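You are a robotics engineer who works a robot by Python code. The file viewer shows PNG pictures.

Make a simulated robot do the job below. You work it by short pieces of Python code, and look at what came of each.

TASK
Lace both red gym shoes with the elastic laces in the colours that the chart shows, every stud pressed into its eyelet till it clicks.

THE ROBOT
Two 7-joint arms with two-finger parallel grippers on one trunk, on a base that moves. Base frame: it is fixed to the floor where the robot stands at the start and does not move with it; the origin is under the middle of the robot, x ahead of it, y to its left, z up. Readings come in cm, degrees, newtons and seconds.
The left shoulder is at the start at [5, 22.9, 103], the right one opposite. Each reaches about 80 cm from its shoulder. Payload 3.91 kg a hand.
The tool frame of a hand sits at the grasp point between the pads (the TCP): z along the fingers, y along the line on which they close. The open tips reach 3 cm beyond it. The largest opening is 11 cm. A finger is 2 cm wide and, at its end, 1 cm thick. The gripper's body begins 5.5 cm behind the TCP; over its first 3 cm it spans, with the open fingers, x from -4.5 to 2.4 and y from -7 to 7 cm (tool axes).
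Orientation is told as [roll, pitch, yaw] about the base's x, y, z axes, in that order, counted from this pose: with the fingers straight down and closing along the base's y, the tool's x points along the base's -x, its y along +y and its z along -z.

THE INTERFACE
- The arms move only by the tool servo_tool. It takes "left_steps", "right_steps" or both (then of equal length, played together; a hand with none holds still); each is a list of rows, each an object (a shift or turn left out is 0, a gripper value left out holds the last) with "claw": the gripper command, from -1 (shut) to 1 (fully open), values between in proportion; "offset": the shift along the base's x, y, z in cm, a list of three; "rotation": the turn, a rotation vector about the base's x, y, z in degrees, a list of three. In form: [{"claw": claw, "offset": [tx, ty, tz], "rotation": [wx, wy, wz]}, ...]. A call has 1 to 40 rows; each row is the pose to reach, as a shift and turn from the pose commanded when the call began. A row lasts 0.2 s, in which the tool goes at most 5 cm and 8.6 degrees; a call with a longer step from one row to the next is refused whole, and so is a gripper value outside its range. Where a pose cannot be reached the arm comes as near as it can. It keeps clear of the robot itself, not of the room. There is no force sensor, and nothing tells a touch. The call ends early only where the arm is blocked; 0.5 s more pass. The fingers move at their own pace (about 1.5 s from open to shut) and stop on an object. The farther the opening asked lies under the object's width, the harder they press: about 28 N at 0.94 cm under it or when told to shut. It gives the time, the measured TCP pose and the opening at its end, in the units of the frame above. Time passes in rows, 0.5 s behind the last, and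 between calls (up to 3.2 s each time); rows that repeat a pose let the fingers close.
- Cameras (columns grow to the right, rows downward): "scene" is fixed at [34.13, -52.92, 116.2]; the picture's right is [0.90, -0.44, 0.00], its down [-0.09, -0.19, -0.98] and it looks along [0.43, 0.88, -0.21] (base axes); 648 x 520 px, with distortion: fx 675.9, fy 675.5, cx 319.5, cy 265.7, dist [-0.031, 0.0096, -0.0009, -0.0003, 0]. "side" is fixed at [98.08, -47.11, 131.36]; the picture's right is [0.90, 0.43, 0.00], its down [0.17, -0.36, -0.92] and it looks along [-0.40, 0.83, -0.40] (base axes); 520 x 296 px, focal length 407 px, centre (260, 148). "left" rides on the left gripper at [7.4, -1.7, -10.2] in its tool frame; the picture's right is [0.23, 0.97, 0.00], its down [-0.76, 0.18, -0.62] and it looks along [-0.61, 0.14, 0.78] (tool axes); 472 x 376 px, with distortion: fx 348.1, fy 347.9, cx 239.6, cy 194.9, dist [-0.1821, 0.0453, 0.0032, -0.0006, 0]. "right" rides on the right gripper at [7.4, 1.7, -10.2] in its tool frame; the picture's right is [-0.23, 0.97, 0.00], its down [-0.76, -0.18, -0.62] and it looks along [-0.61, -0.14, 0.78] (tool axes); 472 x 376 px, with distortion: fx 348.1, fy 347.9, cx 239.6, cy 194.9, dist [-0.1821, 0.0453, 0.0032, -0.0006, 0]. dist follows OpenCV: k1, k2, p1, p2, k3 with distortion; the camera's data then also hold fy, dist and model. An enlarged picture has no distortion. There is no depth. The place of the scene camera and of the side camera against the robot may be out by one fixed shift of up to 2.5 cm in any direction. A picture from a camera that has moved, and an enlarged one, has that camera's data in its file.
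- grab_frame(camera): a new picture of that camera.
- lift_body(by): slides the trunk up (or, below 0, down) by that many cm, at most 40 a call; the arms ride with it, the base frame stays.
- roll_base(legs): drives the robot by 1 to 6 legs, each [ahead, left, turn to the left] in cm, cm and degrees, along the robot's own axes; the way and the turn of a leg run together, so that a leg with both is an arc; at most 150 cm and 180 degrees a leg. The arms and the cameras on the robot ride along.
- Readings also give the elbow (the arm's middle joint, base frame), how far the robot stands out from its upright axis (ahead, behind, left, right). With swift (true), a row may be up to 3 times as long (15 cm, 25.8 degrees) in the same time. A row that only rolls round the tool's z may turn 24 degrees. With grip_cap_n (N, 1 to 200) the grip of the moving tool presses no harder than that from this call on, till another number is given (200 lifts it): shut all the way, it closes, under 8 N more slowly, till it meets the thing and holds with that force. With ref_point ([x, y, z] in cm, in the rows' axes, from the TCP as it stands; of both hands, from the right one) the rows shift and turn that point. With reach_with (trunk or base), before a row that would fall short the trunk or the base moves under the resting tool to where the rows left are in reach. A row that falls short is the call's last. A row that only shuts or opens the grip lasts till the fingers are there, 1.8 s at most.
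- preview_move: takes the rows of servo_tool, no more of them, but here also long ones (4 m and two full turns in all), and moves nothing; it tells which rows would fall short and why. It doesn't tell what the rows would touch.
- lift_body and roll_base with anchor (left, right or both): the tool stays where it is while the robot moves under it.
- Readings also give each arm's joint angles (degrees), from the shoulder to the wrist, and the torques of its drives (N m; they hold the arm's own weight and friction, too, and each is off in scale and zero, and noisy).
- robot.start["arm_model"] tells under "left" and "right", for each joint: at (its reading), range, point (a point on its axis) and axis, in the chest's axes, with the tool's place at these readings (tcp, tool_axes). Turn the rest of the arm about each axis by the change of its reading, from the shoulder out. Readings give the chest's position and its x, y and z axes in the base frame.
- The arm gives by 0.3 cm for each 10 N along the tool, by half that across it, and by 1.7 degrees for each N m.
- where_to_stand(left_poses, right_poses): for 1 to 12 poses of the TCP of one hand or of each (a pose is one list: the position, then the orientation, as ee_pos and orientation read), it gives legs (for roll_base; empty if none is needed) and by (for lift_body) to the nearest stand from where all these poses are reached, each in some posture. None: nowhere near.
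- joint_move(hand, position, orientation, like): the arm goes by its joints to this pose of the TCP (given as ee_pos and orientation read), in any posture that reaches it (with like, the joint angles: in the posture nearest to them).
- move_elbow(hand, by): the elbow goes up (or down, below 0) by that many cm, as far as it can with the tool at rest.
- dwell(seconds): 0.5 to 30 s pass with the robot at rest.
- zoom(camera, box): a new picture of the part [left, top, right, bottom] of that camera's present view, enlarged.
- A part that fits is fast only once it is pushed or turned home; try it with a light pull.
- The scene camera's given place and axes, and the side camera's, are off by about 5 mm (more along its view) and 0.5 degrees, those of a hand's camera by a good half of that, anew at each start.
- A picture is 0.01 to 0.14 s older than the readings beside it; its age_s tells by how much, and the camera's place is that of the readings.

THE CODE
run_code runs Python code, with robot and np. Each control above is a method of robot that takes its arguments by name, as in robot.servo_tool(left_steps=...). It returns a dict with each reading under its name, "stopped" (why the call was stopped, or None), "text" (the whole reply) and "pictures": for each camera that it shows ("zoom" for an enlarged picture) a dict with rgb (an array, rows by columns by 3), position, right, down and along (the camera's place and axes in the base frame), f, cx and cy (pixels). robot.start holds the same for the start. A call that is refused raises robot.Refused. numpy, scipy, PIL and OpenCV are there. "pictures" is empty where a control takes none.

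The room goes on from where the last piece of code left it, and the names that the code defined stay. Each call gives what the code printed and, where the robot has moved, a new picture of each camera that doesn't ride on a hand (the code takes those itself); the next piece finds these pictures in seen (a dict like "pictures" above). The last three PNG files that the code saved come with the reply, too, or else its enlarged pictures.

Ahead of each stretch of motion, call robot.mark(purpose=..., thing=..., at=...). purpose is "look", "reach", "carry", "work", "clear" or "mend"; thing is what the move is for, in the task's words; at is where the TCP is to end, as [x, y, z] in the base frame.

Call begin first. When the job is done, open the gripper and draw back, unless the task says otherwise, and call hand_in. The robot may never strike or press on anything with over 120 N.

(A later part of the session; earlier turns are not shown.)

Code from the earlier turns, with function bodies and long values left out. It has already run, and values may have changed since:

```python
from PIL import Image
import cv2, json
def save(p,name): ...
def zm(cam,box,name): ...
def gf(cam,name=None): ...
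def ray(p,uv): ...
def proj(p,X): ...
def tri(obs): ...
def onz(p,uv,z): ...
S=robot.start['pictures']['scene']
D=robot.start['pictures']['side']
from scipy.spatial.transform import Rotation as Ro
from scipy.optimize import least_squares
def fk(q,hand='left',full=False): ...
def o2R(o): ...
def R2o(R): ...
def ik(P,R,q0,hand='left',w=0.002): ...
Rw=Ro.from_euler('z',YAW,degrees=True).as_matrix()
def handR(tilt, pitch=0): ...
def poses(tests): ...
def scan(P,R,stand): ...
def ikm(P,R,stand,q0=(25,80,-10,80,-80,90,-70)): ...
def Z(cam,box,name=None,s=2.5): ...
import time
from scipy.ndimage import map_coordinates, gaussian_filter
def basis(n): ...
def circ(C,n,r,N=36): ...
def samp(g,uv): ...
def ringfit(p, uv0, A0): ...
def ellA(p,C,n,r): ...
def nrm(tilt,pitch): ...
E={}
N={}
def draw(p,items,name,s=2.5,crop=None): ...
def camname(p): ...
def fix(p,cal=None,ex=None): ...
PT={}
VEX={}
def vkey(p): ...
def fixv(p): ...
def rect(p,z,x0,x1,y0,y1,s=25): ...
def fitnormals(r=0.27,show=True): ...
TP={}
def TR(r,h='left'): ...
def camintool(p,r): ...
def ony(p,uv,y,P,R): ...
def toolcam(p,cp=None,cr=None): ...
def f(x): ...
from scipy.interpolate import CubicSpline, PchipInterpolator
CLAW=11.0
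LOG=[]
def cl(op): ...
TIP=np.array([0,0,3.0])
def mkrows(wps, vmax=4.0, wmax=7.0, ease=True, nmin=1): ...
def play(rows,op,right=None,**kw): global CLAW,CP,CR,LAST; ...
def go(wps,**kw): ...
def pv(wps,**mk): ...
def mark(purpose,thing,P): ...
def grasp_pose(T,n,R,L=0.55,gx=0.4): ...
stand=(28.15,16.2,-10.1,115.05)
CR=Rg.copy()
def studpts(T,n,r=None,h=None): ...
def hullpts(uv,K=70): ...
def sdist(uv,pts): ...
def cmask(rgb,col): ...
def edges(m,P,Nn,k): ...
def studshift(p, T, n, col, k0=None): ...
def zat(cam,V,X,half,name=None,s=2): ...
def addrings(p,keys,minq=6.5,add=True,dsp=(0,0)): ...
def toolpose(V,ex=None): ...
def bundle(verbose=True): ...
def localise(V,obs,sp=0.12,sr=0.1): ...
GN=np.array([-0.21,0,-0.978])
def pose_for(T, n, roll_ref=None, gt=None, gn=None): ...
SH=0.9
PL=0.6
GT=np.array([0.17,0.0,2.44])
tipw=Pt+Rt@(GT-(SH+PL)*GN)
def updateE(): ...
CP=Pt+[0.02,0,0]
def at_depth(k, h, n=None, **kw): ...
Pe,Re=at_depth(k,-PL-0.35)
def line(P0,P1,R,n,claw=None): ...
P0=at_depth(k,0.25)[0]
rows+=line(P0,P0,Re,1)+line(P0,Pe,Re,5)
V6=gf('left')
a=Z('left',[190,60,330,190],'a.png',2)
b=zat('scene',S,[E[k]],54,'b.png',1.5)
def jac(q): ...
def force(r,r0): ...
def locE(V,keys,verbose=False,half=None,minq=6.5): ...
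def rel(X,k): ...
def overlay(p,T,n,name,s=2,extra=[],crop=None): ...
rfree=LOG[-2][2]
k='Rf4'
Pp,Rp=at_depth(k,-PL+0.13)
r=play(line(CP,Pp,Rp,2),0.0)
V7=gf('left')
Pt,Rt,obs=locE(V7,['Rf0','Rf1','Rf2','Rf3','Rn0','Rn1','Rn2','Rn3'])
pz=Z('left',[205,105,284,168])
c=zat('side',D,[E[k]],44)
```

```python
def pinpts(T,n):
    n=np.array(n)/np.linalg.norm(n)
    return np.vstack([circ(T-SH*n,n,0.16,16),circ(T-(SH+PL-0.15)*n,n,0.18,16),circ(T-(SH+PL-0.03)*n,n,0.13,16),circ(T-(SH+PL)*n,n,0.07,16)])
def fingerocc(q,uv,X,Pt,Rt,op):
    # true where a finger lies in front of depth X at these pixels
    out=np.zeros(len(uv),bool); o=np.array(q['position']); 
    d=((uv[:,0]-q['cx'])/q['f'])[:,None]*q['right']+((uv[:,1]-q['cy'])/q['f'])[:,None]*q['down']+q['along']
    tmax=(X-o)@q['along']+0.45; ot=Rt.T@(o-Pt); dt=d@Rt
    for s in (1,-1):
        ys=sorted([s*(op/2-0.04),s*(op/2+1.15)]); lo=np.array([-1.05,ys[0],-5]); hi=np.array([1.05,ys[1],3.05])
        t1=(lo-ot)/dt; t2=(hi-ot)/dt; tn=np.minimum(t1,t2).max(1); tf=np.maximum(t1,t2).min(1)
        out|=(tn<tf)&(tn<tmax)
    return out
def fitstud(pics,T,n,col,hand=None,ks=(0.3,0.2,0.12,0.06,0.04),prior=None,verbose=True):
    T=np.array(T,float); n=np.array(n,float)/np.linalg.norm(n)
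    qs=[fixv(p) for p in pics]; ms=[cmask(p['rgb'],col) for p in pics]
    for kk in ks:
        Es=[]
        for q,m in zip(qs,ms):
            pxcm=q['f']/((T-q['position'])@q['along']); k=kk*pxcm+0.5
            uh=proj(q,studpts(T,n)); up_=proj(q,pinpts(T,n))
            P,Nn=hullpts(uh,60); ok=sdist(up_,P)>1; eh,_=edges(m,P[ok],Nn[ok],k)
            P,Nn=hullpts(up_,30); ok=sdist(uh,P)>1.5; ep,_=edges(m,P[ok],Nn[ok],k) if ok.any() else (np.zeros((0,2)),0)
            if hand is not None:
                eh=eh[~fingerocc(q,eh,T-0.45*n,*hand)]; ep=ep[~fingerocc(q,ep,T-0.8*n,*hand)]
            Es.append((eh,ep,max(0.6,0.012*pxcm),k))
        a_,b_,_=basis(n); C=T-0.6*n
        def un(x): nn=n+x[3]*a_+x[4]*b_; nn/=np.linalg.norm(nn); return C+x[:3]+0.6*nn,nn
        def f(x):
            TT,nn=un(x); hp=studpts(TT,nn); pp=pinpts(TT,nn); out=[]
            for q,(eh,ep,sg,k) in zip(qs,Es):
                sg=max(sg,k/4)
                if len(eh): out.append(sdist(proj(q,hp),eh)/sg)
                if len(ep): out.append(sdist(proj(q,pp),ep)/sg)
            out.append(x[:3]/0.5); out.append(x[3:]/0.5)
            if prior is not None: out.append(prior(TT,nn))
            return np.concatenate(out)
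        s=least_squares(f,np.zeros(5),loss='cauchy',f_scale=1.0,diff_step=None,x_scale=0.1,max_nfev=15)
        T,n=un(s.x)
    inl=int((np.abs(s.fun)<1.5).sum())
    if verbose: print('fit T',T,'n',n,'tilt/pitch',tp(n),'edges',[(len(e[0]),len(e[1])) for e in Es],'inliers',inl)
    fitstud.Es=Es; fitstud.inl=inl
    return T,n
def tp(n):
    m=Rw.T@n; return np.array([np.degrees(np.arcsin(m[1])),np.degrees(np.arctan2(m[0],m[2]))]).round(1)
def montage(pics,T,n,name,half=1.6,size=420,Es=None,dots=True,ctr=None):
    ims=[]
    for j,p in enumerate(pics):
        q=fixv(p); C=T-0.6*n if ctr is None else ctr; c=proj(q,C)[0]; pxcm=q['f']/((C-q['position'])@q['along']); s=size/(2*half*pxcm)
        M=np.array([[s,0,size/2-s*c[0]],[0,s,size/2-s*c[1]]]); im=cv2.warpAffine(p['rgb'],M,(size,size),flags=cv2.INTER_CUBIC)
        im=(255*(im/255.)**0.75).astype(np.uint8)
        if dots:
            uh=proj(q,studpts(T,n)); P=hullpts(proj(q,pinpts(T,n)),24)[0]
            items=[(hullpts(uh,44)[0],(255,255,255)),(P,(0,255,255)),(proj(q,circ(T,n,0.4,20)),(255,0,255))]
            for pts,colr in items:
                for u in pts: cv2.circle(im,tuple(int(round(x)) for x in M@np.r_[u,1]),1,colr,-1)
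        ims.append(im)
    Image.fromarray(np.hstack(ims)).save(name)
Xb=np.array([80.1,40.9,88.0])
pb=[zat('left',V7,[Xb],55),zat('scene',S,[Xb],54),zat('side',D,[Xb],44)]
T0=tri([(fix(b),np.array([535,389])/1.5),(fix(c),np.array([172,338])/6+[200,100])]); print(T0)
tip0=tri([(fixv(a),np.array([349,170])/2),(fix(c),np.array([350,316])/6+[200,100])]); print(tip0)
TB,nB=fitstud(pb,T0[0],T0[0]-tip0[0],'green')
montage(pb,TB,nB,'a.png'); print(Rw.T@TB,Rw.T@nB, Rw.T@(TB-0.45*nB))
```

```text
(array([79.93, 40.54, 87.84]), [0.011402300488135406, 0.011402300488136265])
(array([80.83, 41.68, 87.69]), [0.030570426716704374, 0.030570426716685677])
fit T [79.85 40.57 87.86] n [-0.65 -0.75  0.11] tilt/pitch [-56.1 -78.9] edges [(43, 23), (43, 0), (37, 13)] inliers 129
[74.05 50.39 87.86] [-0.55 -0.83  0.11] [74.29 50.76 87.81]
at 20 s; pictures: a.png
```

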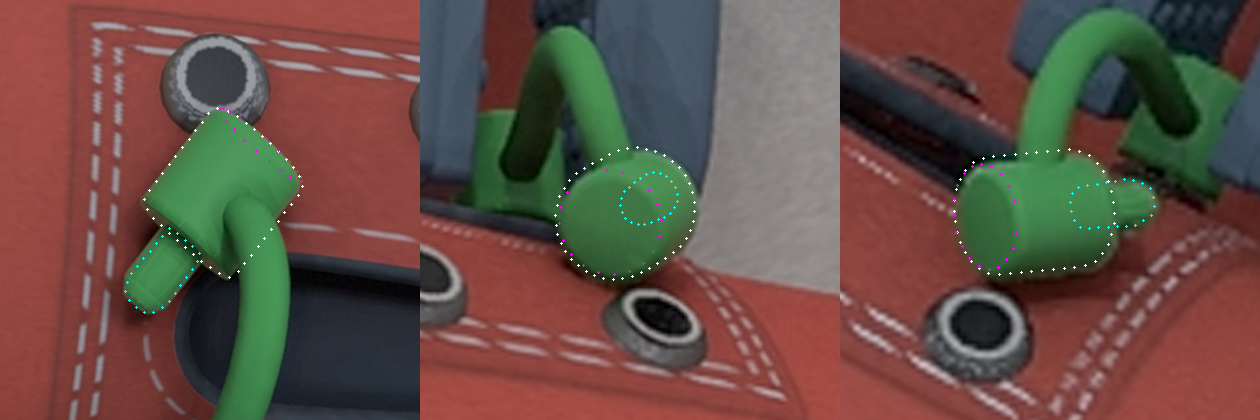

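```python
from scipy.interpolate import interp1d
def surf_build():
    global SURF
    SURF={}
    for s in 'RL':
        rows=[]
        for i in range(5):
            a=Rw.T@(E[s+'n%d'%i]-0.2*N[s+'n%d'%i]); b=Rw.T@(E[s+'f%d'%i]-0.2*N[s+'f%d'%i]); na=Rw.T@N[s+'n%d'%i]; nb=Rw.T@N[s+'f%d'%i]
            rows.append([(a[0]+b[0])/2,a[1],a[2],-na[1]/na[2],b[1],b[2],-nb[1]/nb[2]])
        rows=np.array(rows); 
        ext=rows[0].copy(); ext[0]-=1.9; ext[[2,5]]+=0.1
        rows=np.vstack([ext,rows]); SURF[s]=interp1d(rows[:,0],rows[:,1:],axis=0,fill_value='extrapolate')
def surfz(s,x,y):
    ya,za,ma,yb,zb,mb=np.moveaxis(SURF[s](x),-1,0); L=yb-ya; t=np.clip((y-ya)/L,0,1)
    z=(2*t**3-3*t**2+1)*za+(-2*t**3+3*t**2)*zb+L*((t**3-2*t**2+t)*ma+(t**3-t**2)*mb)
    da=np.minimum(y-ya,0); db=np.maximum(y-yb,0)
    return z+ma*da-0.12*da**2+mb*db-0.12*db**2
def surfd(s,X):
    Q=np.atleast_2d(X)@Rw; x,y,z=Q.T; h=surfz(s,x,y); gx=(surfz(s,x+.05,y)-h)/.05; gy=(surfz(s,x,y+.05)-h)/.05
    return (z-h)/np.sqrt(1+gx**2+gy**2)
surf_build()
def banddir(pics,T,n,col):
    a_,b_,_=basis(n); C=T-0.45*n; best=[]
    qs=[fixv(p) for p in pics]; ms=[cmask(p['rgb'],col) for p in pics]
    an=np.radians(np.arange(0,360,3))
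    for t in an:
        v=np.cos(t)*a_+np.sin(t)*b_; w=np.cross(n,v); sc=0
        for q,m in zip(qs,ms):
            pts=np.array([C+d*v+e*w for d in (0.55,0.7,0.85,1.0) for e in (-.1,0,.1)]); uv=proj(q,pts)
            sc+=samp(m,uv).mean()
        best.append(sc)
    best=np.array(best); wgt=np.maximum(0,best-best.max()+0.15); t=np.angle((wgt*np.exp(1j*an)).sum())
    return np.cos(t)*a_+np.sin(t)*b_,best.max()
vB,sc_=banddir(pb,TB,nB,'green'); print('v',Rw.T@vB,sc_, 'centre over surface',surfd('R',TB-0.45*nB))
def fingerpts(op,dense=False):
    out=[]
    for s in (1,-1):
        for x in np.linspace(-1,1,5):
            for y,z in ((0,3),(0.5,3),(0.8,2.95),(1.0,2.7),(1.0,2.0),(0,2),(0,1),(1.0,1),(1.45,0)): out.append([x,s*(op/2+y),z])
    return np.array(out)
def boxd(X,Pt,Rt,op):
    # distance of world points to the fingers
    Q=(np.atleast_2d(X)-Pt)@Rt; d=np.stack([np.abs(Q[:,0])-1,np.abs(np.abs(Q[:,1])-op/2-0.5)-0.5,Q[:,2]-3],1)
    return np.linalg.norm(np.maximum(d,0),axis=1)+np.minimum(d.max(1),0)
DONE={}   # eyelet -> colour
DONE['Rf4']='green'
def obst(s,skip=()):
    pts=[]
    for k in E:
        if k[0]!=s or k in skip: continue
        pts.append(circ(E[k]-0.02*N[k],N[k],0.3,10)); pts.append(circ(E[k]-0.12*N[k],N[k],0.41,10))
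        if k in DONE:
            for h in (0.1,0.5,0.85): pts.append(circ(E[k]+h*N[k],N[k],0.45,12))
    return np.vstack(pts)
def clear(s,Pt,Rt,op,O): return min(surfd(s,Pt+fingerpts(op)@Rt.T).min(),boxd(O,Pt,Rt,op).min())
def gpose(T,n,v,phi,dl,uK,vK):
    # phi: roll of the pads from the band's direction; dl: lean of the hand from the stud's axis toward the band; K: the pad's far corner
    w=np.cross(n,v); v2=np.cos(np.radians(phi))*v+np.sin(np.radians(phi))*w; d=np.radians(dl)
    z=-(np.cos(d)*n+np.sin(d)*v2); x=np.sin(d)*n-np.cos(d)*v2; R=np.stack([x,np.cross(z,x),z],1)
    K=T+uK*n+vK*v2
    return K-R@[-1,0,3],R
def contact(gt,gn):
    u=np.linspace(0.04,0.86,42); X=gt-u[:,None]*gn; ok=(np.abs(X[:,0])<0.97)&(X[:,2]<2.98)
    return ok.sum()*0.02
def planB(T,n,v,k,op=1.7,show=6,phis=range(-40,41,5),dls=range(20,91,5)):
    s=k[0]; O1=obst(s); O2=obst(s,(k,)); res=[]
    for phi in phis:
        for dl in dls:
            for uK in (-0.95,-0.85,-0.75):
                for vK in (-0.3,-0.2,-0.1,0,0.1,0.2,0.3,0.45):
                    P,R=gpose(T,n,v,phi,dl,uK,vK); gt=R.T@(T-P); gn=R.T@n; L=contact(gt,gn)
                    if L<0.4: continue
                    c1=min(clear(s,P,R,op,O1),clear(s,P,R,0.8,O1))
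                    if c1<-0.1: continue
                    P2,R2=pose_for(E[k]+SH*N[k],N[k],gt=gt,gn=gn); c2=surfd(s,P2+fingerpts(0.8)@R2.T).min()
                    t1=tp(-R[:,2]); t2=tp(-R2[:,2])
                    sc=min(L,0.7)+3*min(c1,0.12)+3*min(c2,0.2)-0.004*abs(phi)-0.002*dl-0.02*max(0,t2[0]-32)-0.02*max(0,-t1[0]-38)
                    res.append((round(sc,3),phi,dl,uK,vK,round(L,2),round(c1,2),round(c2,2),t1,t2))
    res.sort(key=lambda r:-r[0])
    for r in res[:show]: print(r)
    return res
t0=time.time(); res=planB(TB,nB,vB,'Rn4',show=10); print(time.time()-t0)
```

```text
v [-0.1   0.2   0.98] 2.662311413375836 centre over surface [0.46]
(np.float64(0.908), -30, 80, -0.85, 0, np.float64(0.7), np.float64(0.15), np.float64(0.22), array([-13.6,  13.4]), array([55.6,  4.9]))
(np.float64(0.888), -35, 80, -0.85, 0, np.float64(0.7), np.float64(0.2), np.float64(0.22), array([-16.4,  17.6]), array([55.6,  4.9]))
(np.float64(0.868), -40, 80, -0.85, 0, np.float64(0.7), np.float64(0.15), np.float64(0.22), array([-19.1,  21.9]), array([55.6,  4.9]))
(np.float64(0.864), -35, 80, -0.75, -0.1, np.float64(0.68), np.float64(0.12), np.float64(0.32), array([-16.4,  17.6]), array([55.6,  4.9]))
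(np.float64(0.846), -40, 75, -0.75, 0, np.float64(0.64), np.float64(0.1), np.float64(0.32), array([-23.3,  18.8]), array([50.7,  6.5]))
(np.float64(0.836), -35, 75, -0.85, 0, np.float64(0.74), np.float64(0.07), np.float64(0.22), array([-20.5,  14.6]), array([50.7,  6.5]))
(np.float64(0.832), -35, 75, -0.75, 0, np.float64(0.64), np.float64(0.09), np.float64(0.32), array([-20.5,  14.6]), array([50.7,  6.5]))
(np.float64(0.831), -35, 80, -0.85, -0.1, np.float64(0.78), np.float64(0.1), np.float64(0.22), array([-16.4,  17.6]), array([55.6,  4.9]))
(np.float64(0.829), -40, 75, -0.85, 0, np.float64(0.74), np.float64(0.07), np.float64(0.22), array([-23.3,  18.8]), array([50.7,  6.5]))
(np.float64(0.808), -30, 80, -0.75, 0, np.float64(0.6), np.float64(0.16), np.float64(0.32), array([-13.6,  13.4]), array([55.6,  4.9]))
7.728044271469116
at 20 s; pictures: none, as the robot has not moved
```

```python
def bodypts():
    out=[]
    for x in (-4.5,-1,2.4):
        for y in np.linspace(-7,7,8):
            for z in (-5.5,-8.5,-11.5): out.append([x,y,z])
    for z in (-12,-15,-19,-23):
        for t in np.linspace(0,2*np.pi,12,endpoint=False): out.append([5.3*np.cos(t),5.3*np.sin(t),z])
    for dx in (-2.5,2.5):
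        for dy in (-2.5,2.5):
            for dz in (-2.5,1.8): out.append([7.6+dx,-1.7+dy,-10.3+dz])
    return np.array(out)
BODY=bodypts()
def bodyclear(P,R):
    X=P+BODY@R.T; Q=X@Rw; d=[]
    top=np.interp(Q[:,0],[53,54,67,74.3,79,84,85],[80,91,91,88.8,86.8,83.5,79])
    for yc in (51.8,65.3): d.append((Q[:,2]-(top-0.25*np.maximum(np.abs(Q[:,1]-yc)-2.3,0)**2-1.0*np.maximum(np.abs(Q[:,1]-yc)-2.3,0))).min())
    wall=(77.2-0.078*(X[:,0]-64)-X[:,1]).min(); shelf=(95.5+0.078*X[:,1]-X[:,0]).min()
    dry=np.where((X[:,1]<10.2-0.078*(X[:,0]-57))&(X[:,0]<81.5),X[:,2]-86.4,99).min()
    return dict(R=round(d[0],1),L=round(d[1],1),wall=round(wall,1),shelf=round(shelf,1),dryer=round(dry,1),table=round(X[:,2].min()-80.6,1))
def yawref(k,a): return Ro.from_rotvec(N[k]*np.radians(a)).as_matrix()@Rw@[-1,0,0]
O1=obst('R')
for phi,dl,uK,vK in [(-30,80,-0.85,0),(-30,75,-0.8,0.05),(-30,75,-0.85,0.05),(-25,80,-0.85,0.05),(-30,70,-0.85,0.15)]:
    P,R=gpose(TB,nB,vB,phi,dl,uK,vK); gt=R.T@(TB-P); gn=R.T@nB
    P2,R2=pose_for(E['Rn4']+SH*N['Rn4'],N['Rn4'],roll_ref=yawref('Rn4',-10),gt=gt,gn=gn)
    print(phi,dl,contact(gt,gn),round(clear('R',P,R,1.7,O1),2),round(clear('R',P,R,0.8,O1),2),round(clear('R',P2,R2,0.8,obst('R',('Rn4',))),2),bodyclear(P2,R2))
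    print(ikm(P,R,stand),ikm(P2,R2,stand),gt,gn)
```

```text
-30 80 0.7000000000000001 0.15 0.15 0.22 {'R': np.float64(7.8), 'L': np.float64(3.7), 'wall': np.float64(12.1), 'shelf': np.float64(6.8), 'dryer': np.float64(99.0), 'table': np.float64(6.0)}
(array([  98.,   46., -114.,   86.,  -85.,   91.,  -86.]), 0.0, array([ 63.,  55., 117.])) (array([ 63.,  56., -74.,  56., -42.,  94., -87.]), 0.0, array([ 58.,  59., 107.])) [-0.16 -0.    2.85] [ 0.98  0.   -0.17]
-30 75 0.5 0.03 0.03 0.27 {'R': np.float64(7.4), 'L': np.float64(5.1), 'wall': np.float64(13.2), 'shelf': np.float64(6.3), 'dryer': np.float64(99.0), 'table': np.float64(6.8)}
(array([  98.,   46., -115.,   89.,  -89.,   91.,  -82.]), 0.0, array([ 63.,  54., 118.])) (array([ 69.,  57., -82.,  58., -42.,  92., -86.]), 0.0, array([ 59.,  59., 109.])) [-0.21 -0.    2.84] [ 0.97  0.   -0.26]
-30 75 0.56 0.03 0.03 0.22 {'R': np.float64(7.4), 'L': np.float64(5.1), 'wall': np.float64(13.1), 'shelf': np.float64(6.3), 'dryer': np.float64(99.0), 'table': np.float64(6.8)}
(array([  98.,   46., -115.,   89.,  -89.,   91.,  -82.]), 0.0, array([ 63.,  54., 118.])) (array([ 69.,  57., -83.,  58., -41.,  92., -86.]), 0.0, array([ 59.,  59., 109.])) [-0.17 -0.    2.83] [ 0.97  0.   -0.26]
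-25 80 0.42 0.1 0.1 0.22 {'R': np.float64(7.9), 'L': np.float64(3.7), 'wall': np.float64(12.1), 'shelf': np.float64(6.7), 'dryer': np.float64(99.0), 'table': np.float64(6.0)}
(array([  95.,   50., -108.,   90.,  -89.,   90.,  -84.]), 0.0, array([ 62.,  56., 116.])) (array([ 64.,  56., -75.,  55., -41.,  94., -87.]), 0.0, array([ 58.,  59., 107.])) [-0.15 -0.    2.9 ] [ 0.98 -0.   -0.17]
-30 70 0.34 0.01 0.01 0.22 {'R': np.float64(7.3), 'L': np.float64(6.4), 'wall': np.float64(14.3), 'shelf': np.float64(5.9), 'dryer': np.float64(99.0), 'table': np.float64(7.5)}
(array([  99.,   45., -116.,   92.,  -94.,   92.,  -79.]), 0.0, array([ 63.,  54., 118.])) (array([ 73.,  57., -86.,  60., -45.,  91., -84.]), 0.0, array([ 59.,  59., 110.])) [-0.15 -0.    2.85] [ 0.94  0.   -0.34]
at 20 s; pictures: none, as the robot has not moved
```

```python
PgB,RgB=gpose(TB,nB,vB,-34,80,-0.84,-0.1)
def release_rows(wps,op0=1.45,**mk):
    global CLAW
    CLAW=op0; rows,op=mkrows(wps,**mk)
    return [dict(offset=[0,0,0],rotation=[0,0,0],claw=cl(op0))]+rows,op
mark('reach','green lace: its second stud',PgB)
rows,op=release_rows([(CP-2.2*CR[:,2],CR,1.7),(PgB-3.0*RgB[:,2],RgB,1.7),(PgB-1.2*RgB[:,2],RgB,1.7)],vmax=2)
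print(robot.preview_move(left_steps=rows)['text'])
r=play(rows,op)
V8=gf('left')
Pt,Rt,obs=locE(V8,['Rf0','Rf1','Rf2','Rf3','Rn0','Rn1','Rn2','Rn3','Rn4'])
pb=[zat('left',V8,[Xb],55),zat('scene',S,[Xb],54),zat('side',D,[Xb],44)]
TB2,nB2=fitstud(pb,TB,nB,'green',hand=(Pt,Rt,r['left_opening']))
montage(pb,TB2,nB2,'a.png',half=2.2); save(V8,'l.png')
```

```text
every row is in reach
t 23.9 rows 15 stop None | read-cmd [-0.02 -0.05 -0.03] [-0.31 -0.11 -0.11] open 1.64 q [95.9, 43.1, -111.6, 82.0, -84.8, 95.9, -86.8] elbow [64.42, 53.29, 116.98]
left {'position': array([79.09, 29.96, 99.76]), 'right': array([-0.81,  0.46,  0.36]), 'down': array([0.56, 0.46, 0.68]), 'along': array([ 0.15,  0.76, -0.64]), 'f': 348.1, 'cx': 239.6, 'cy': 194.9, 'fy': 347.9, 'dist': array([-0.18,  0.05,  0.  , -0.  ,  0.  ]), 'model': 'radial', 'age_s': 0.044}
loc ['Rn0', 'Rn1', 'Rn2', 'Rn3'] ex [ 0.02 -0.01 -0.13  0.02 -0.    0.07] maxres 0.6 true-cmd [ 0.01  0.03 -0.03] [-0.26 -0.05 -0.17]
fit T [79.89 40.58 87.87] n [-0.59 -0.79  0.17] tilt/pitch [-59.2 -70.8] edges [(36, 11), (38, 0), (0, 0)] inliers 64
at 24 s; pictures: scene, side, a.png, l.png
```

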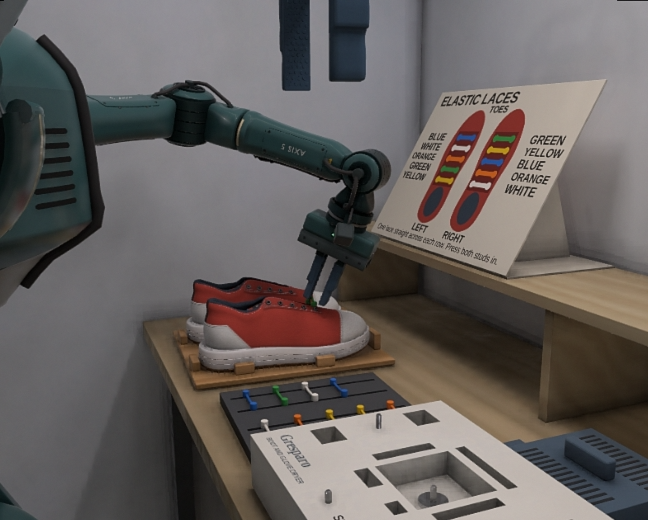

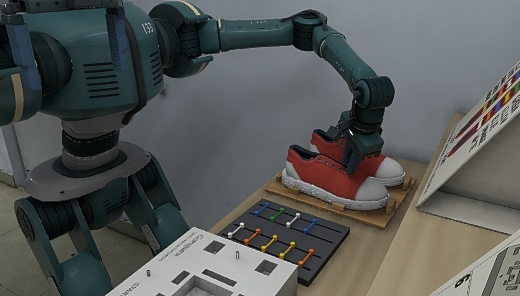

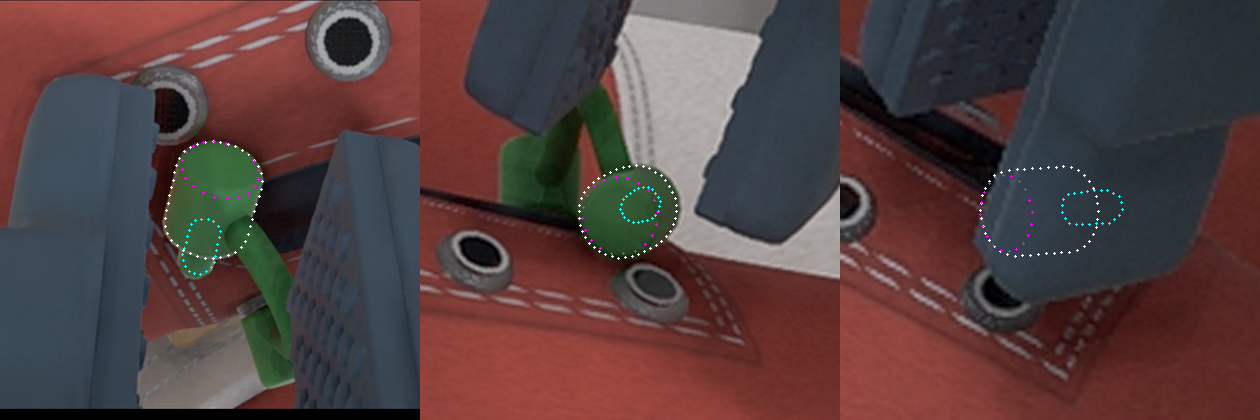

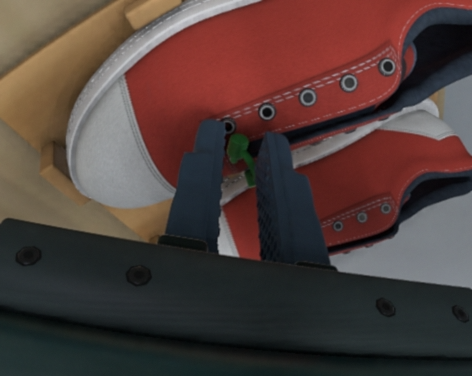

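```python
CP=Pt.copy(); CR=Rt.copy()
TB=(TB+TB2)/2; nB=(nB+nB2); nB/=np.linalg.norm(nB); vB=vB-nB*(vB@nB); vB/=np.linalg.norm(vB)
PgB,RgB=gpose(TB,nB,vB,-34,80,-0.84,-0.1)
rows=line(CP,PgB,RgB,3,claw=1.6); rows+=[dict(rows[-1]),dict(rows[-1],claw=-1.0)]
r=play(rows,0.0)
V9=gf('left')
Pt,Rt,obs=locE(V9,['Rn0','Rn1','Rn2','Rn3'])
pb=[zat('left',V9,[Xb],45),zat('scene',S,[Xb],54),zat('side',D,[Xb],44)]
TB2,nB2=fitstud(pb,TB,nB,'green',hand=(Pt,Rt,r['left_opening']))
montage(pb,TB2,nB2,'a.png',half=1.6); print('in tool',Rt.T@(TB2-Pt),Rt.T@nB2,'plan',RgB.T@(TB-PgB),RgB.T@nB)
```

```text
t 25.4 rows 5 stop None | read-cmd [-0.04  0.04 -0.09] [0.43 0.15 0.12] open 0.77 q [94.4, 43.4, -111.5, 80.4, -83.7, 95.5, -86.6] elbow [63.92, 53.27, 116.84]
left {'position': array([79.38, 30.43, 98.7 ]), 'right': array([-0.82,  0.43,  0.38]), 'down': array([0.56, 0.49, 0.66]), 'along': array([ 0.1 ,  0.76, -0.65]), 'f': 348.1, 'cx': 239.6, 'cy': 194.9, 'fy': 347.9, 'dist': array([-0.18,  0.05,  0.  , -0.  ,  0.  ]), 'model': 'radial', 'age_s': 0.039}
loc ['Rn0', 'Rn1', 'Rn2', 'Rn3'] ex [ 0.04  0.15 -0.22 -0.01  0.01  0.08] maxres 0.6 true-cmd [-0.02  0.04  0.03] [0.29 0.15 0.03]
fit T [79.9  40.59 87.87] n [-0.41 -0.87  0.26] tilt/pitch [-66.8 -49.2] edges [(7, 0), (19, 0), (0, 0)] inliers 24
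in tool [-0.2  -0.08  2.76] [ 0.92 -0.15 -0.37] plan [-0.19  0.    2.76] [ 0.98  0.   -0.17]
at 25 s; pictures: scene, side, a.png
```

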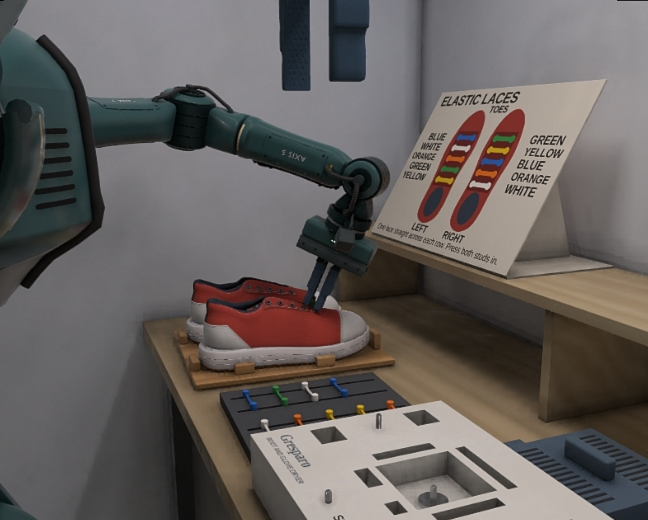

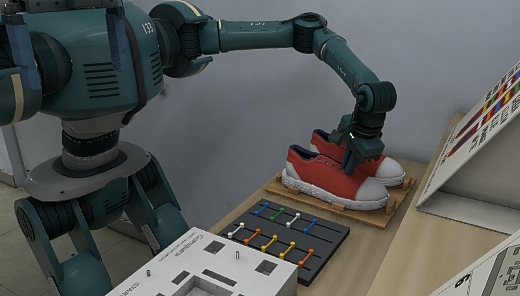

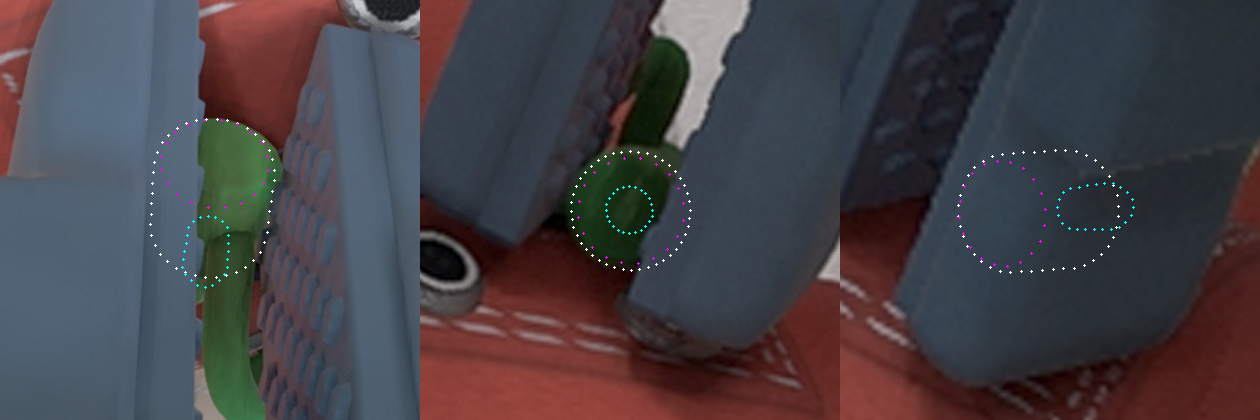

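```python
def mkrows(wps,vmax=4.0,wmax=7.0,ease=True,nmin=1,ref=None):
    ref=TIP if ref is None else ref
    Ps=[CP+CR@ref]+[w[0]+w[1]@ref for w in wps]; Rs=[np.zeros(3)]+[Ro.from_matrix(w[1]@CR.T).as_rotvec(degrees=True) for w in wps]
    ops=[CLAW]
    for w in wps: ops.append(ops[-1] if w[2] is None else w[2])
    s=[0]
    for i in range(1,len(Ps)): s.append(s[-1]+max(np.linalg.norm(Ps[i]-Ps[i-1])/vmax,np.linalg.norm(Rs[i]-Rs[i-1])/wmax,(1.2 if i in (1,len(Ps)-1) else 0.6) if len(wps)>1 else 1e-3))
    F=PchipInterpolator(s,np.c_[Ps,Rs,ops])
    n=max(nmin,int(np.ceil(s[-1])))
    while True:
        u=np.arange(1,n+1)/n
        if ease and n>=3: u=0.6*u+0.4*(3*u**2-2*u**3)
        V=F(u*s[-1]); rows=[]; ok=True; pp=CP; pr_=np.eye(3)
        for v in V:
            dR=Ro.from_rotvec(v[3:6],degrees=True).as_matrix(); P=v[:3]-dR@CR@ref
            if np.linalg.norm(P-pp)>4.9 or np.degrees(Ro.from_matrix(dR@pr_.T).magnitude())>8.4: ok=False
            pp=P; pr_=dR
            rows.append(dict(offset=[round(float(x),3) for x in P-CP],rotation=[round(float(x),3) for x in v[3:6]],claw=round(cl(v[6]),4)))
        if ok: return rows,ops[-1]
        n+=1
def slerp(R0_,R1,u): return Ro.from_rotvec(u*Ro.from_matrix(R1@R0_.T).as_rotvec()).as_matrix()@R0_
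def rowposes(rows): return [(CP+np.array(r['offset']),Ro.from_rotvec(r['rotation'],degrees=True).as_matrix()@CR) for r in rows]
GT=np.array([-0.19,0,2.76]); GN=np.array([0.97,0,-0.22]); GN/=np.linalg.norm(GN)
k='Rn4'; YR=yawref(k,-10)
def carryB(k,YR,h=0.35):
    Ph,Rh=at_depth(k,h,roll_ref=YR); ref=GT-0.45*GN
    C0=CP+CR@ref; C1=Ph+Rh@ref
    Ra=slerp(CR,Rh,0.08); Ca=C0-0.8*CR[:,2]
    Rm=slerp(CR,Rh,0.6); Cm=C0+0.7*(C1-C0); Cm[2]+=1.65-surfd(k[0],Cm)[0]
    return [(Ca-Ra@ref,Ra,None),(Cm-Rm@ref,Rm,None),(Ph,Rh,None)],ref
wps,ref=carryB(k,YR)
rows,op=mkrows(wps,vmax=1.0,ref=ref)
for P,R in rowposes(rows): print(round(clear('R',P,R,0.8,obst('R')),2),surfd('R',P+R@(GT-1.5*GN)),np.linalg.norm(P+R@ref-E['Rf4']-0.45*N['Rf4']).round(2),end=' | ')
print(robot.preview_move(left_steps=rows)['text'])
mark('carry','green lace: its second stud',wps[-1][0])
r=play(rows,op); rfree=r
V10=gf('left')
Pt,Rt,obs=locE(V10,['Rf0','Rf1','Rf2','Rf3','Rn0','Rn1','Rn2','Rn3'])
Xb=Pt+Rt@ref
pb=[zat('left',V10,[Xb],45),zat('scene',S,[Xb],54),zat('side',D,[Xb],44)]
def inhand(Pt,Rt,sy=0.03): return lambda T,n:np.array([(Rt.T@(T-0.45*n-Pt))[1]/sy,(Rt.T@n)[1]/0.04])
TB2,nB2=fitstud(pb,Pt+Rt@GT,Rt@GN,'green',hand=(Pt,Rt,r['left_opening']),prior=inhand(Pt,Rt))
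montage(pb,TB2,nB2,'a.png',half=1.8); print('in tool',Rt.T@(TB2-Pt),Rt.T@nB2,'tip rel',rel(TB2-1.5*nB2,k),TP[k]); save(V10,'l.png')
```

```text
0.67 [0.79] 3.38 | 1.01 [1.01] 3.58 | 1.11 [0.98] 3.74 | 1.15 [0.94] 3.91 | 1.15 [0.87] 4.08 | 1.13 [0.81] 4.23 | 1.13 [0.75] 4.37 | 1.12 [0.71] 4.49 | 1.09 [0.66] 4.58 | 1.07 [0.61] 4.65 | 1.05 [0.57] 4.71 | 1.03 [0.55] 4.75 | every row is in reach
t 28.3 rows 12 stop None | read-cmd [-0.13  0.12 -0.07] [-0.01  0.49  0.06] open 0.75 q [73.2, 56.8, -91.6, 57.4, -34.5, 90.0, -88.7] elbow [59.13, 59.28, 110.21]
left {'position': array([ 87.41,  44.45, 101.12]), 'right': array([-0.87,  0.02,  0.5 ]), 'down': array([-0.09,  0.98, -0.19]), 'along': array([-0.49, -0.2 , -0.85]), 'f': 348.1, 'cx': 239.6, 'cy': 194.9, 'fy': 347.9, 'dist': array([-0.18,  0.05,  0.  , -0.  ,  0.  ]), 'model': 'radial', 'age_s': 0.046}
loc ['Rn0', 'Rn1', 'Rn2'] ex [ 0.03 -0.06 -0.05 -0.    0.01  0.05] maxres 0.9 true-cmd [-0.07  0.17 -0.04] [-0.1   0.42  0.01]
fit T [80.39 39.23 88.82] n [ 0.12 -0.68  0.73] tilt/pitch [-40.9  15.8] edges [(7, 0), (9, 9), (23, 0)] inliers 47
in tool [-0.08 -0.06  2.87] [1.   0.02 0.08] tip rel [0.11 0.41 0.39] [-23.67  17.7 ]
at 28 s; pictures: scene, side, a.png, l.png
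```

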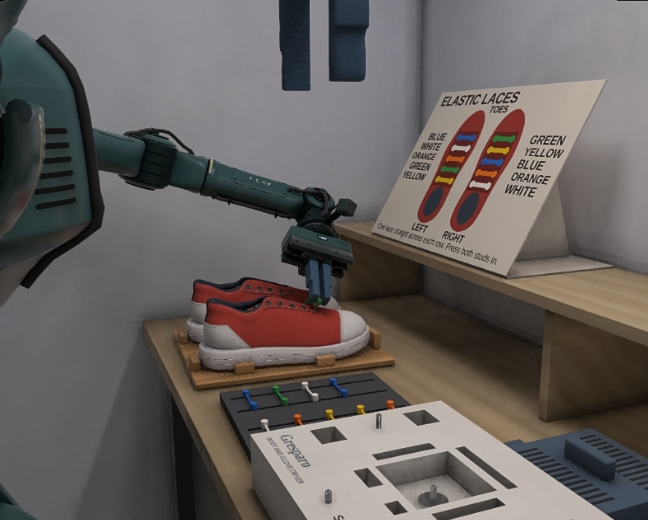

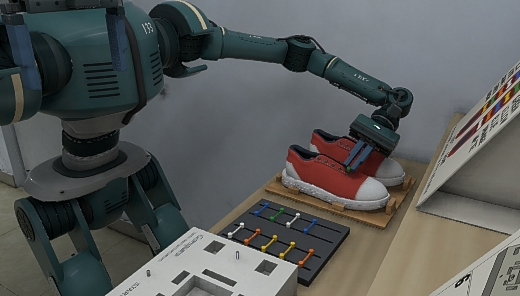

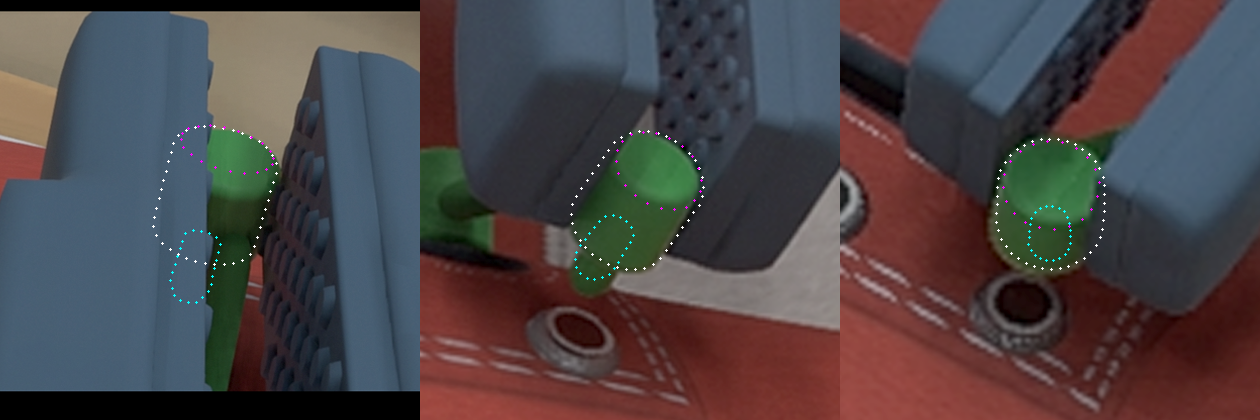

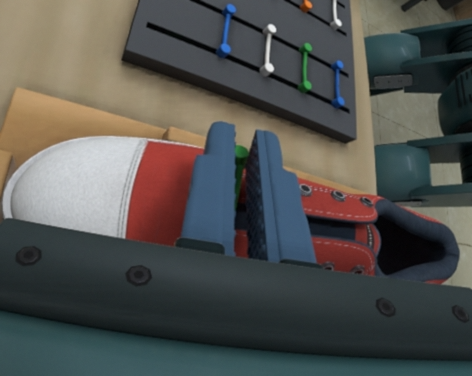

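```python
def cmask(rgb,col):
    a=gaussian_filter(rgb.astype(float),(0.7,0.7,0)); r,g,b=a[...,0],a[...,1],a[...,2]; s=r+g+b+10
    if col=='green': m=np.minimum((g-b)/s-0.03,((g-r)/s+0.11)*0.8)/0.12
    elif col=='blue': m=np.minimum(((b-g)/s-0.13)/0.08,(b-25)/20)
    elif col=='yellow': m=np.minimum(((g-b)/s-0.12)/0.12,(g/(r+3)-0.45)/0.15)
    elif col=='orange': m=np.minimum(((g-b)/s-0.05)/0.08,((r-g)/s-0.13)/0.1)
    else: m=np.minimum((a.min(2)-65)/35,(0.12-(a.max(2)-a.min(2))/s)/0.06)
    return np.clip(m,0,1)
TB2,nB2=fitstud(pb,Pt+Rt@GT,Rt@GN,'green',hand=(Pt,Rt,r['left_opening']),prior=inhand(Pt,Rt))
montage(pb,TB2,nB2,'a.png',half=1.3,size=480); print('in tool',Rt.T@(TB2-Pt),Rt.T@nB2,'tip rel',rel(TB2-1.5*nB2,k),TP[k])
mp=[dict(p,rgb=(np.dstack([cmask(p['rgb'],'green')]*3)*255).astype(np.uint8)) for p in pb]
montage(mp,TB2,nB2,'b.png',half=1.3,size=300)
```

```text
fit T [80.41 39.3  88.85] n [ 0.2  -0.54  0.82] tilt/pitch [-30.5  18.3] edges [(8, 0), (8, 14), (15, 0)] inliers 49
in tool [-0.09 -0.05  2.79] [ 0.99 -0.01 -0.1 ] tip rel [0.01 0.24 0.33] [-23.67  17.7 ]
at 28 s; pictures: a.png, b.png
```

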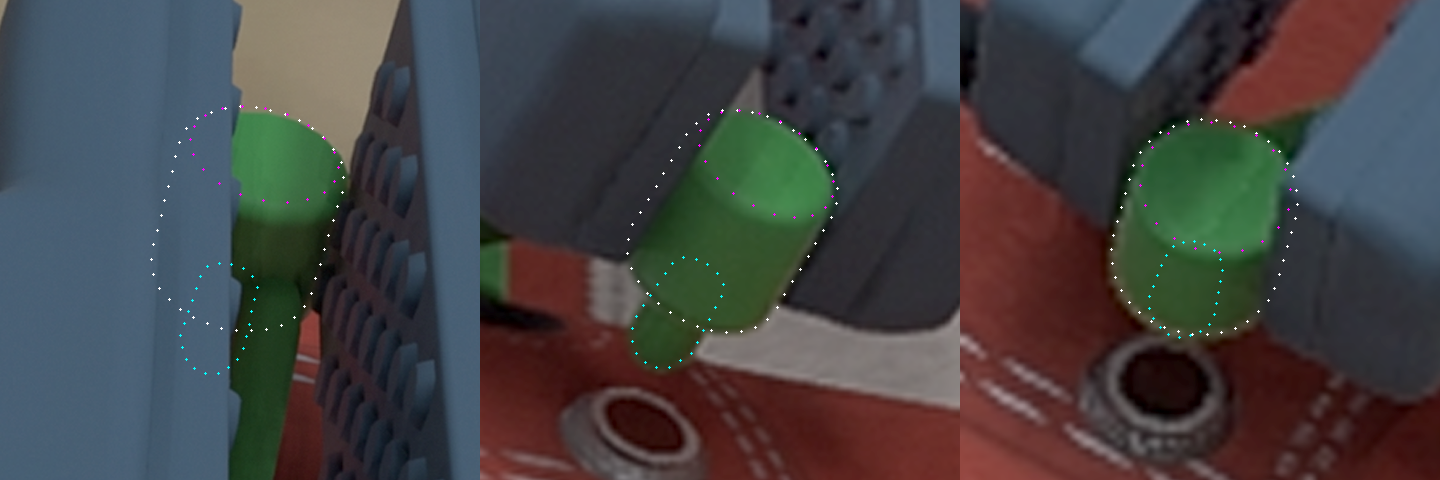

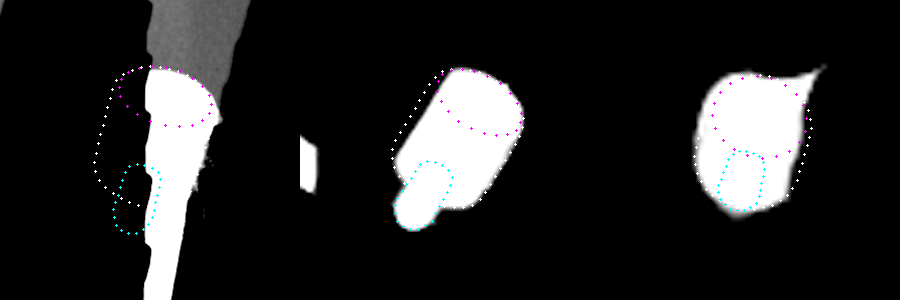

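```python
GT=Rt.T@(TB2-Pt); GN=Rt.T@nB2; CP=Pt.copy(); CR=Rt.copy()
def press_rows(k,YR,over,h0=0.2):
    P0,R0_=at_depth(k,h0,roll_ref=YR); Pe,Re=at_depth(k,-PL-over,roll_ref=YR)
    rows,_=mkrows([(P0,R0_,None)],ref=GT-1.5*GN,vmax=0.5,wmax=6,ease=False)
    return rows+line(P0,P0,Re,1)+line(P0,Pe,Re,5),Pe
rows,Pe=press_rows(k,YR,0.25)
mark('work','green lace: press its second stud into the eyelet',Pe)
r=play(rows,0.0); print('force',force(r,rfree),force(r,rfree)@N[k])
def check(k,col,keys,name='a.png'):
    V=robot.grab_frame(camera='left')['pictures']['left']
    Pt,Rt,obs=locE(V,keys)
    Xb=Pt+Rt@(GT-0.45*GN)
    pb=[zat('left',V,[Xb],45),zat('scene',S,[Xb],54),zat('side',D,[Xb],44)]
    print('underside by hand',rel(Pt+Rt@(GT-SH*GN),k))
    montage(pb,E[k]+SH*N[k],N[k],name,half=1.3,size=400)
    return V,Pt,Rt,pb
V,Pt,Rt,pb=check(k,'green',['Rf0','Rf1','Rf2','Rf3','Rn0','Rn1','Rn2','Rn3'])
```

```text
t 30.5 rows 8 stop None | read-cmd [ 0.03 -0.12  0.28] [-0.18 -0.12  0.01] open 0.75 q [68.2, 56.4, -89.1, 53.4, -28.9, 91.4, -94.2] elbow [58.62, 59.3, 108.85]
force [-1.47  2.23 -5.25] -5.884099762904859
loc ['Rn1', 'Rn2'] ex [ 0.13 -0.14 -0.07  0.02  0.03  0.01] maxres 0.5 true-cmd [ 0.05 -0.13  0.18] [-0.29 -0.17 -0.13]
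underside by hand [ 0.   -0.04 -0.01]
at 30 s; pictures: scene, side, a.png
```

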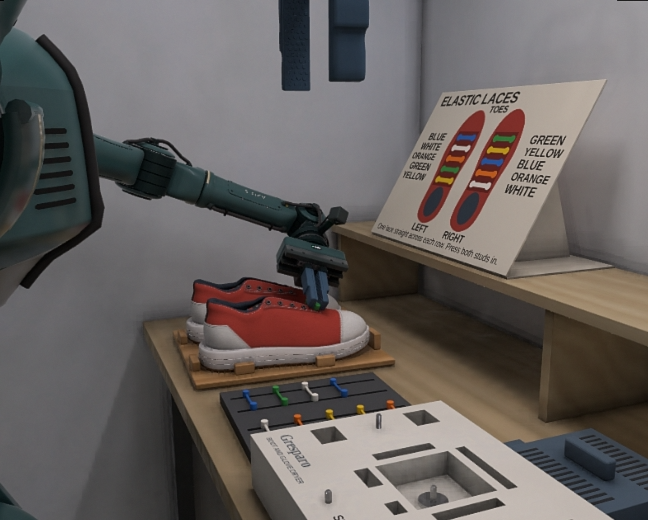

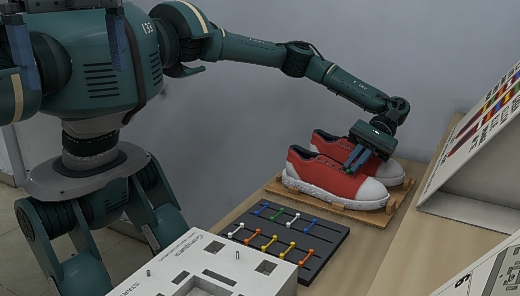

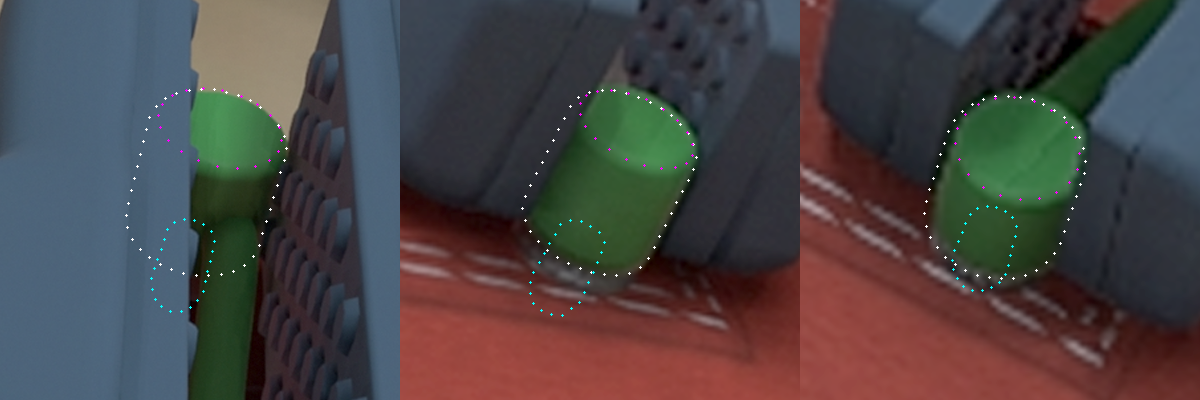

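```python
Pp,Rp=at_depth(k,-PL+0.13,roll_ref=YR)
mark('work','green lace: light pull on its second stud',Pp)
r=play(line(CP,Pp,Rp,2),0.0); print('force',force(r,rfree),force(r,rfree)@N[k])
V,Pt,Rt,pb=check(k,'green',['Rf0','Rf1','Rf2','Rf3','Rn0','Rn1','Rn2','Rn3'])
```

```text
t 31.2 rows 2 stop None | read-cmd [ 0.1  -0.23 -0.15] [ 0.38  0.08 -0.19] open 0.75 q [68.5, 56.4, -89.3, 53.8, -29.4, 91.2, -93.5] elbow [58.94, 59.05, 108.81]
force [0.77 1.24 1.54] 0.9785200554407235
loc ['Rn1', 'Rn2'] ex [ 0.24 -0.04 -0.07  0.01  0.04 -0.01] maxres 0.2 true-cmd [-0.02 -0.01 -0.14] [ 0.22  0.07 -0.23]
underside by hand [ 0.   -0.06 -0.  ]
at 31 s; pictures: scene, side, a.png
```

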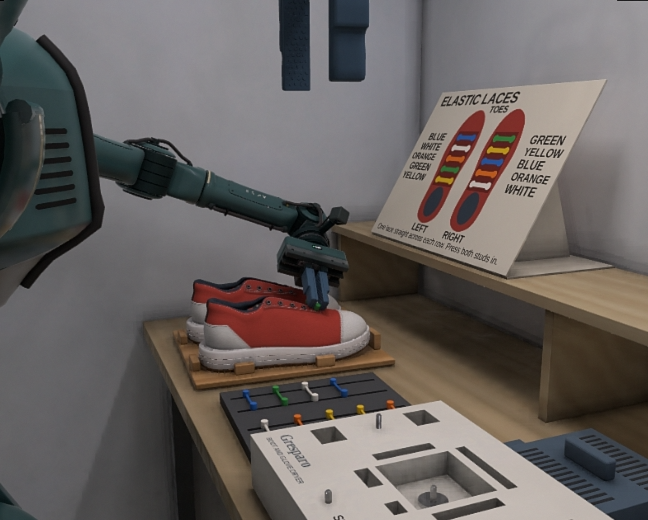

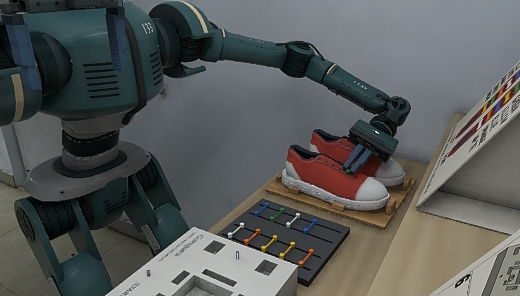

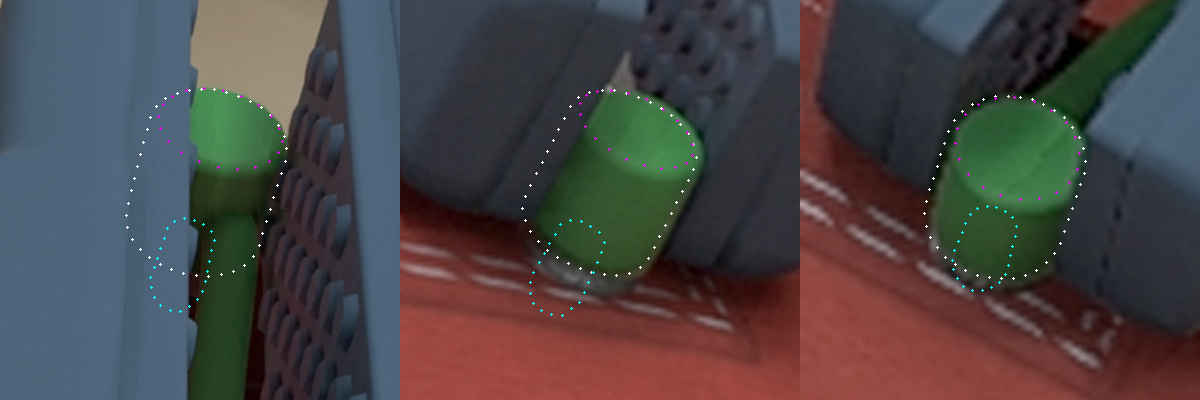

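```python
import io,contextlib
def quiet(f,*a,**k):
    with contextlib.redirect_stdout(io.StringIO()): return f(*a,**k)
def fixedobs(s):
    keys=[s+'n%d'%i for i in range(5) if s+'n%d'%i not in DONE]; out=[]
    c=[(E[s+'n0']+E[s+'n4'])/2]
    for cam,V,h in (('scene',S,54),('side',D,44)):
        pz=zat(cam,V,c,h); it,res=quiet(addrings,pz,keys,add=False,minq=6.0)
        for k,c_,A in res:
            s1=np.linalg.svd(A)[1]; s0=np.linalg.svd(ellA(fixv(pz),E[k],N[k],0.277))[1]
            if abs(s1[0]/s0[0]-1)<0.1 and abs(s1[1]-s0[1])<0.12*s0[0]:
                q=fixv(pz); d=(c_-proj(q,E[k])[0])/q['f']*((E[k]-q['position'])@q['along']); out.append((pz,k,c_,d))
    return out
for s in 'RL':
    for p,k,c_,d in fixedobs(s): print(camname(p),k,d.round(3))
```

```text
scene Rn0 [ 0.04 -0.01]
scene Rn1 [ 0.04 -0.02]
scene Rn2 [ 0.05 -0.02]
scene Rn3 [ 0.04 -0.02]
side Rn0 [0.04 0.01]
side Rn1 [0.04 0.01]
side Rn2 [0.05 0.01]
side Rn3 [0.05 0.01]
scene Ln0 [ 0.01 -0.  ]
scene Ln1 [ 0. -0.]
scene Ln2 [0.01 0.  ]
side Ln0 [0.01 0.  ]
side Ln1 [0.01 0.  ]
at 31 s; pictures: 145_zoom.png, 146_zoom.png, 147_zoom.png
```

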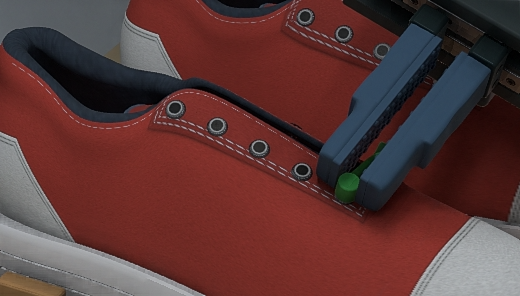

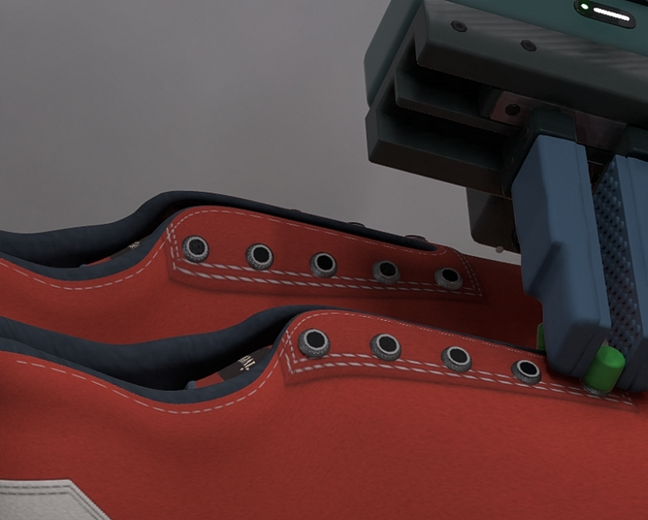

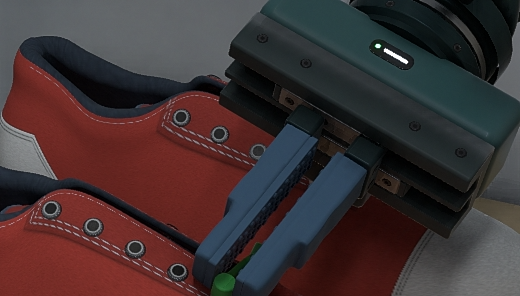

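```python
Pp,Rp=at_depth(k,-PL+0.27,roll_ref=YR)
r=play(line(CP,Pp,Rp,1),0.0); print('force',force(r,rfree),force(r,rfree)@N[k])
V,Pt,Rt,pb=check(k,'green',['Rf0','Rf1','Rf2','Rf3','Rn0','Rn1','Rn2','Rn3'])
for p,k_,c_,d in fixedobs('R'): print(camname(p),k_,d.round(3))
```

```text
Traceback (most recent call last):
  File "code47", line 3, in <module>
    r=play(line(CP,Pp,Rp,1),0.0); print('force',force(r,rfree),force(r,rfree)@N[k])
  File "code21", line 30, in play
    r=robot.servo_tool(left_steps=rows,**kw)
Refused: row 1 steps farther than a row can; nothing moved
at 31 s; pictures: scene, side
```

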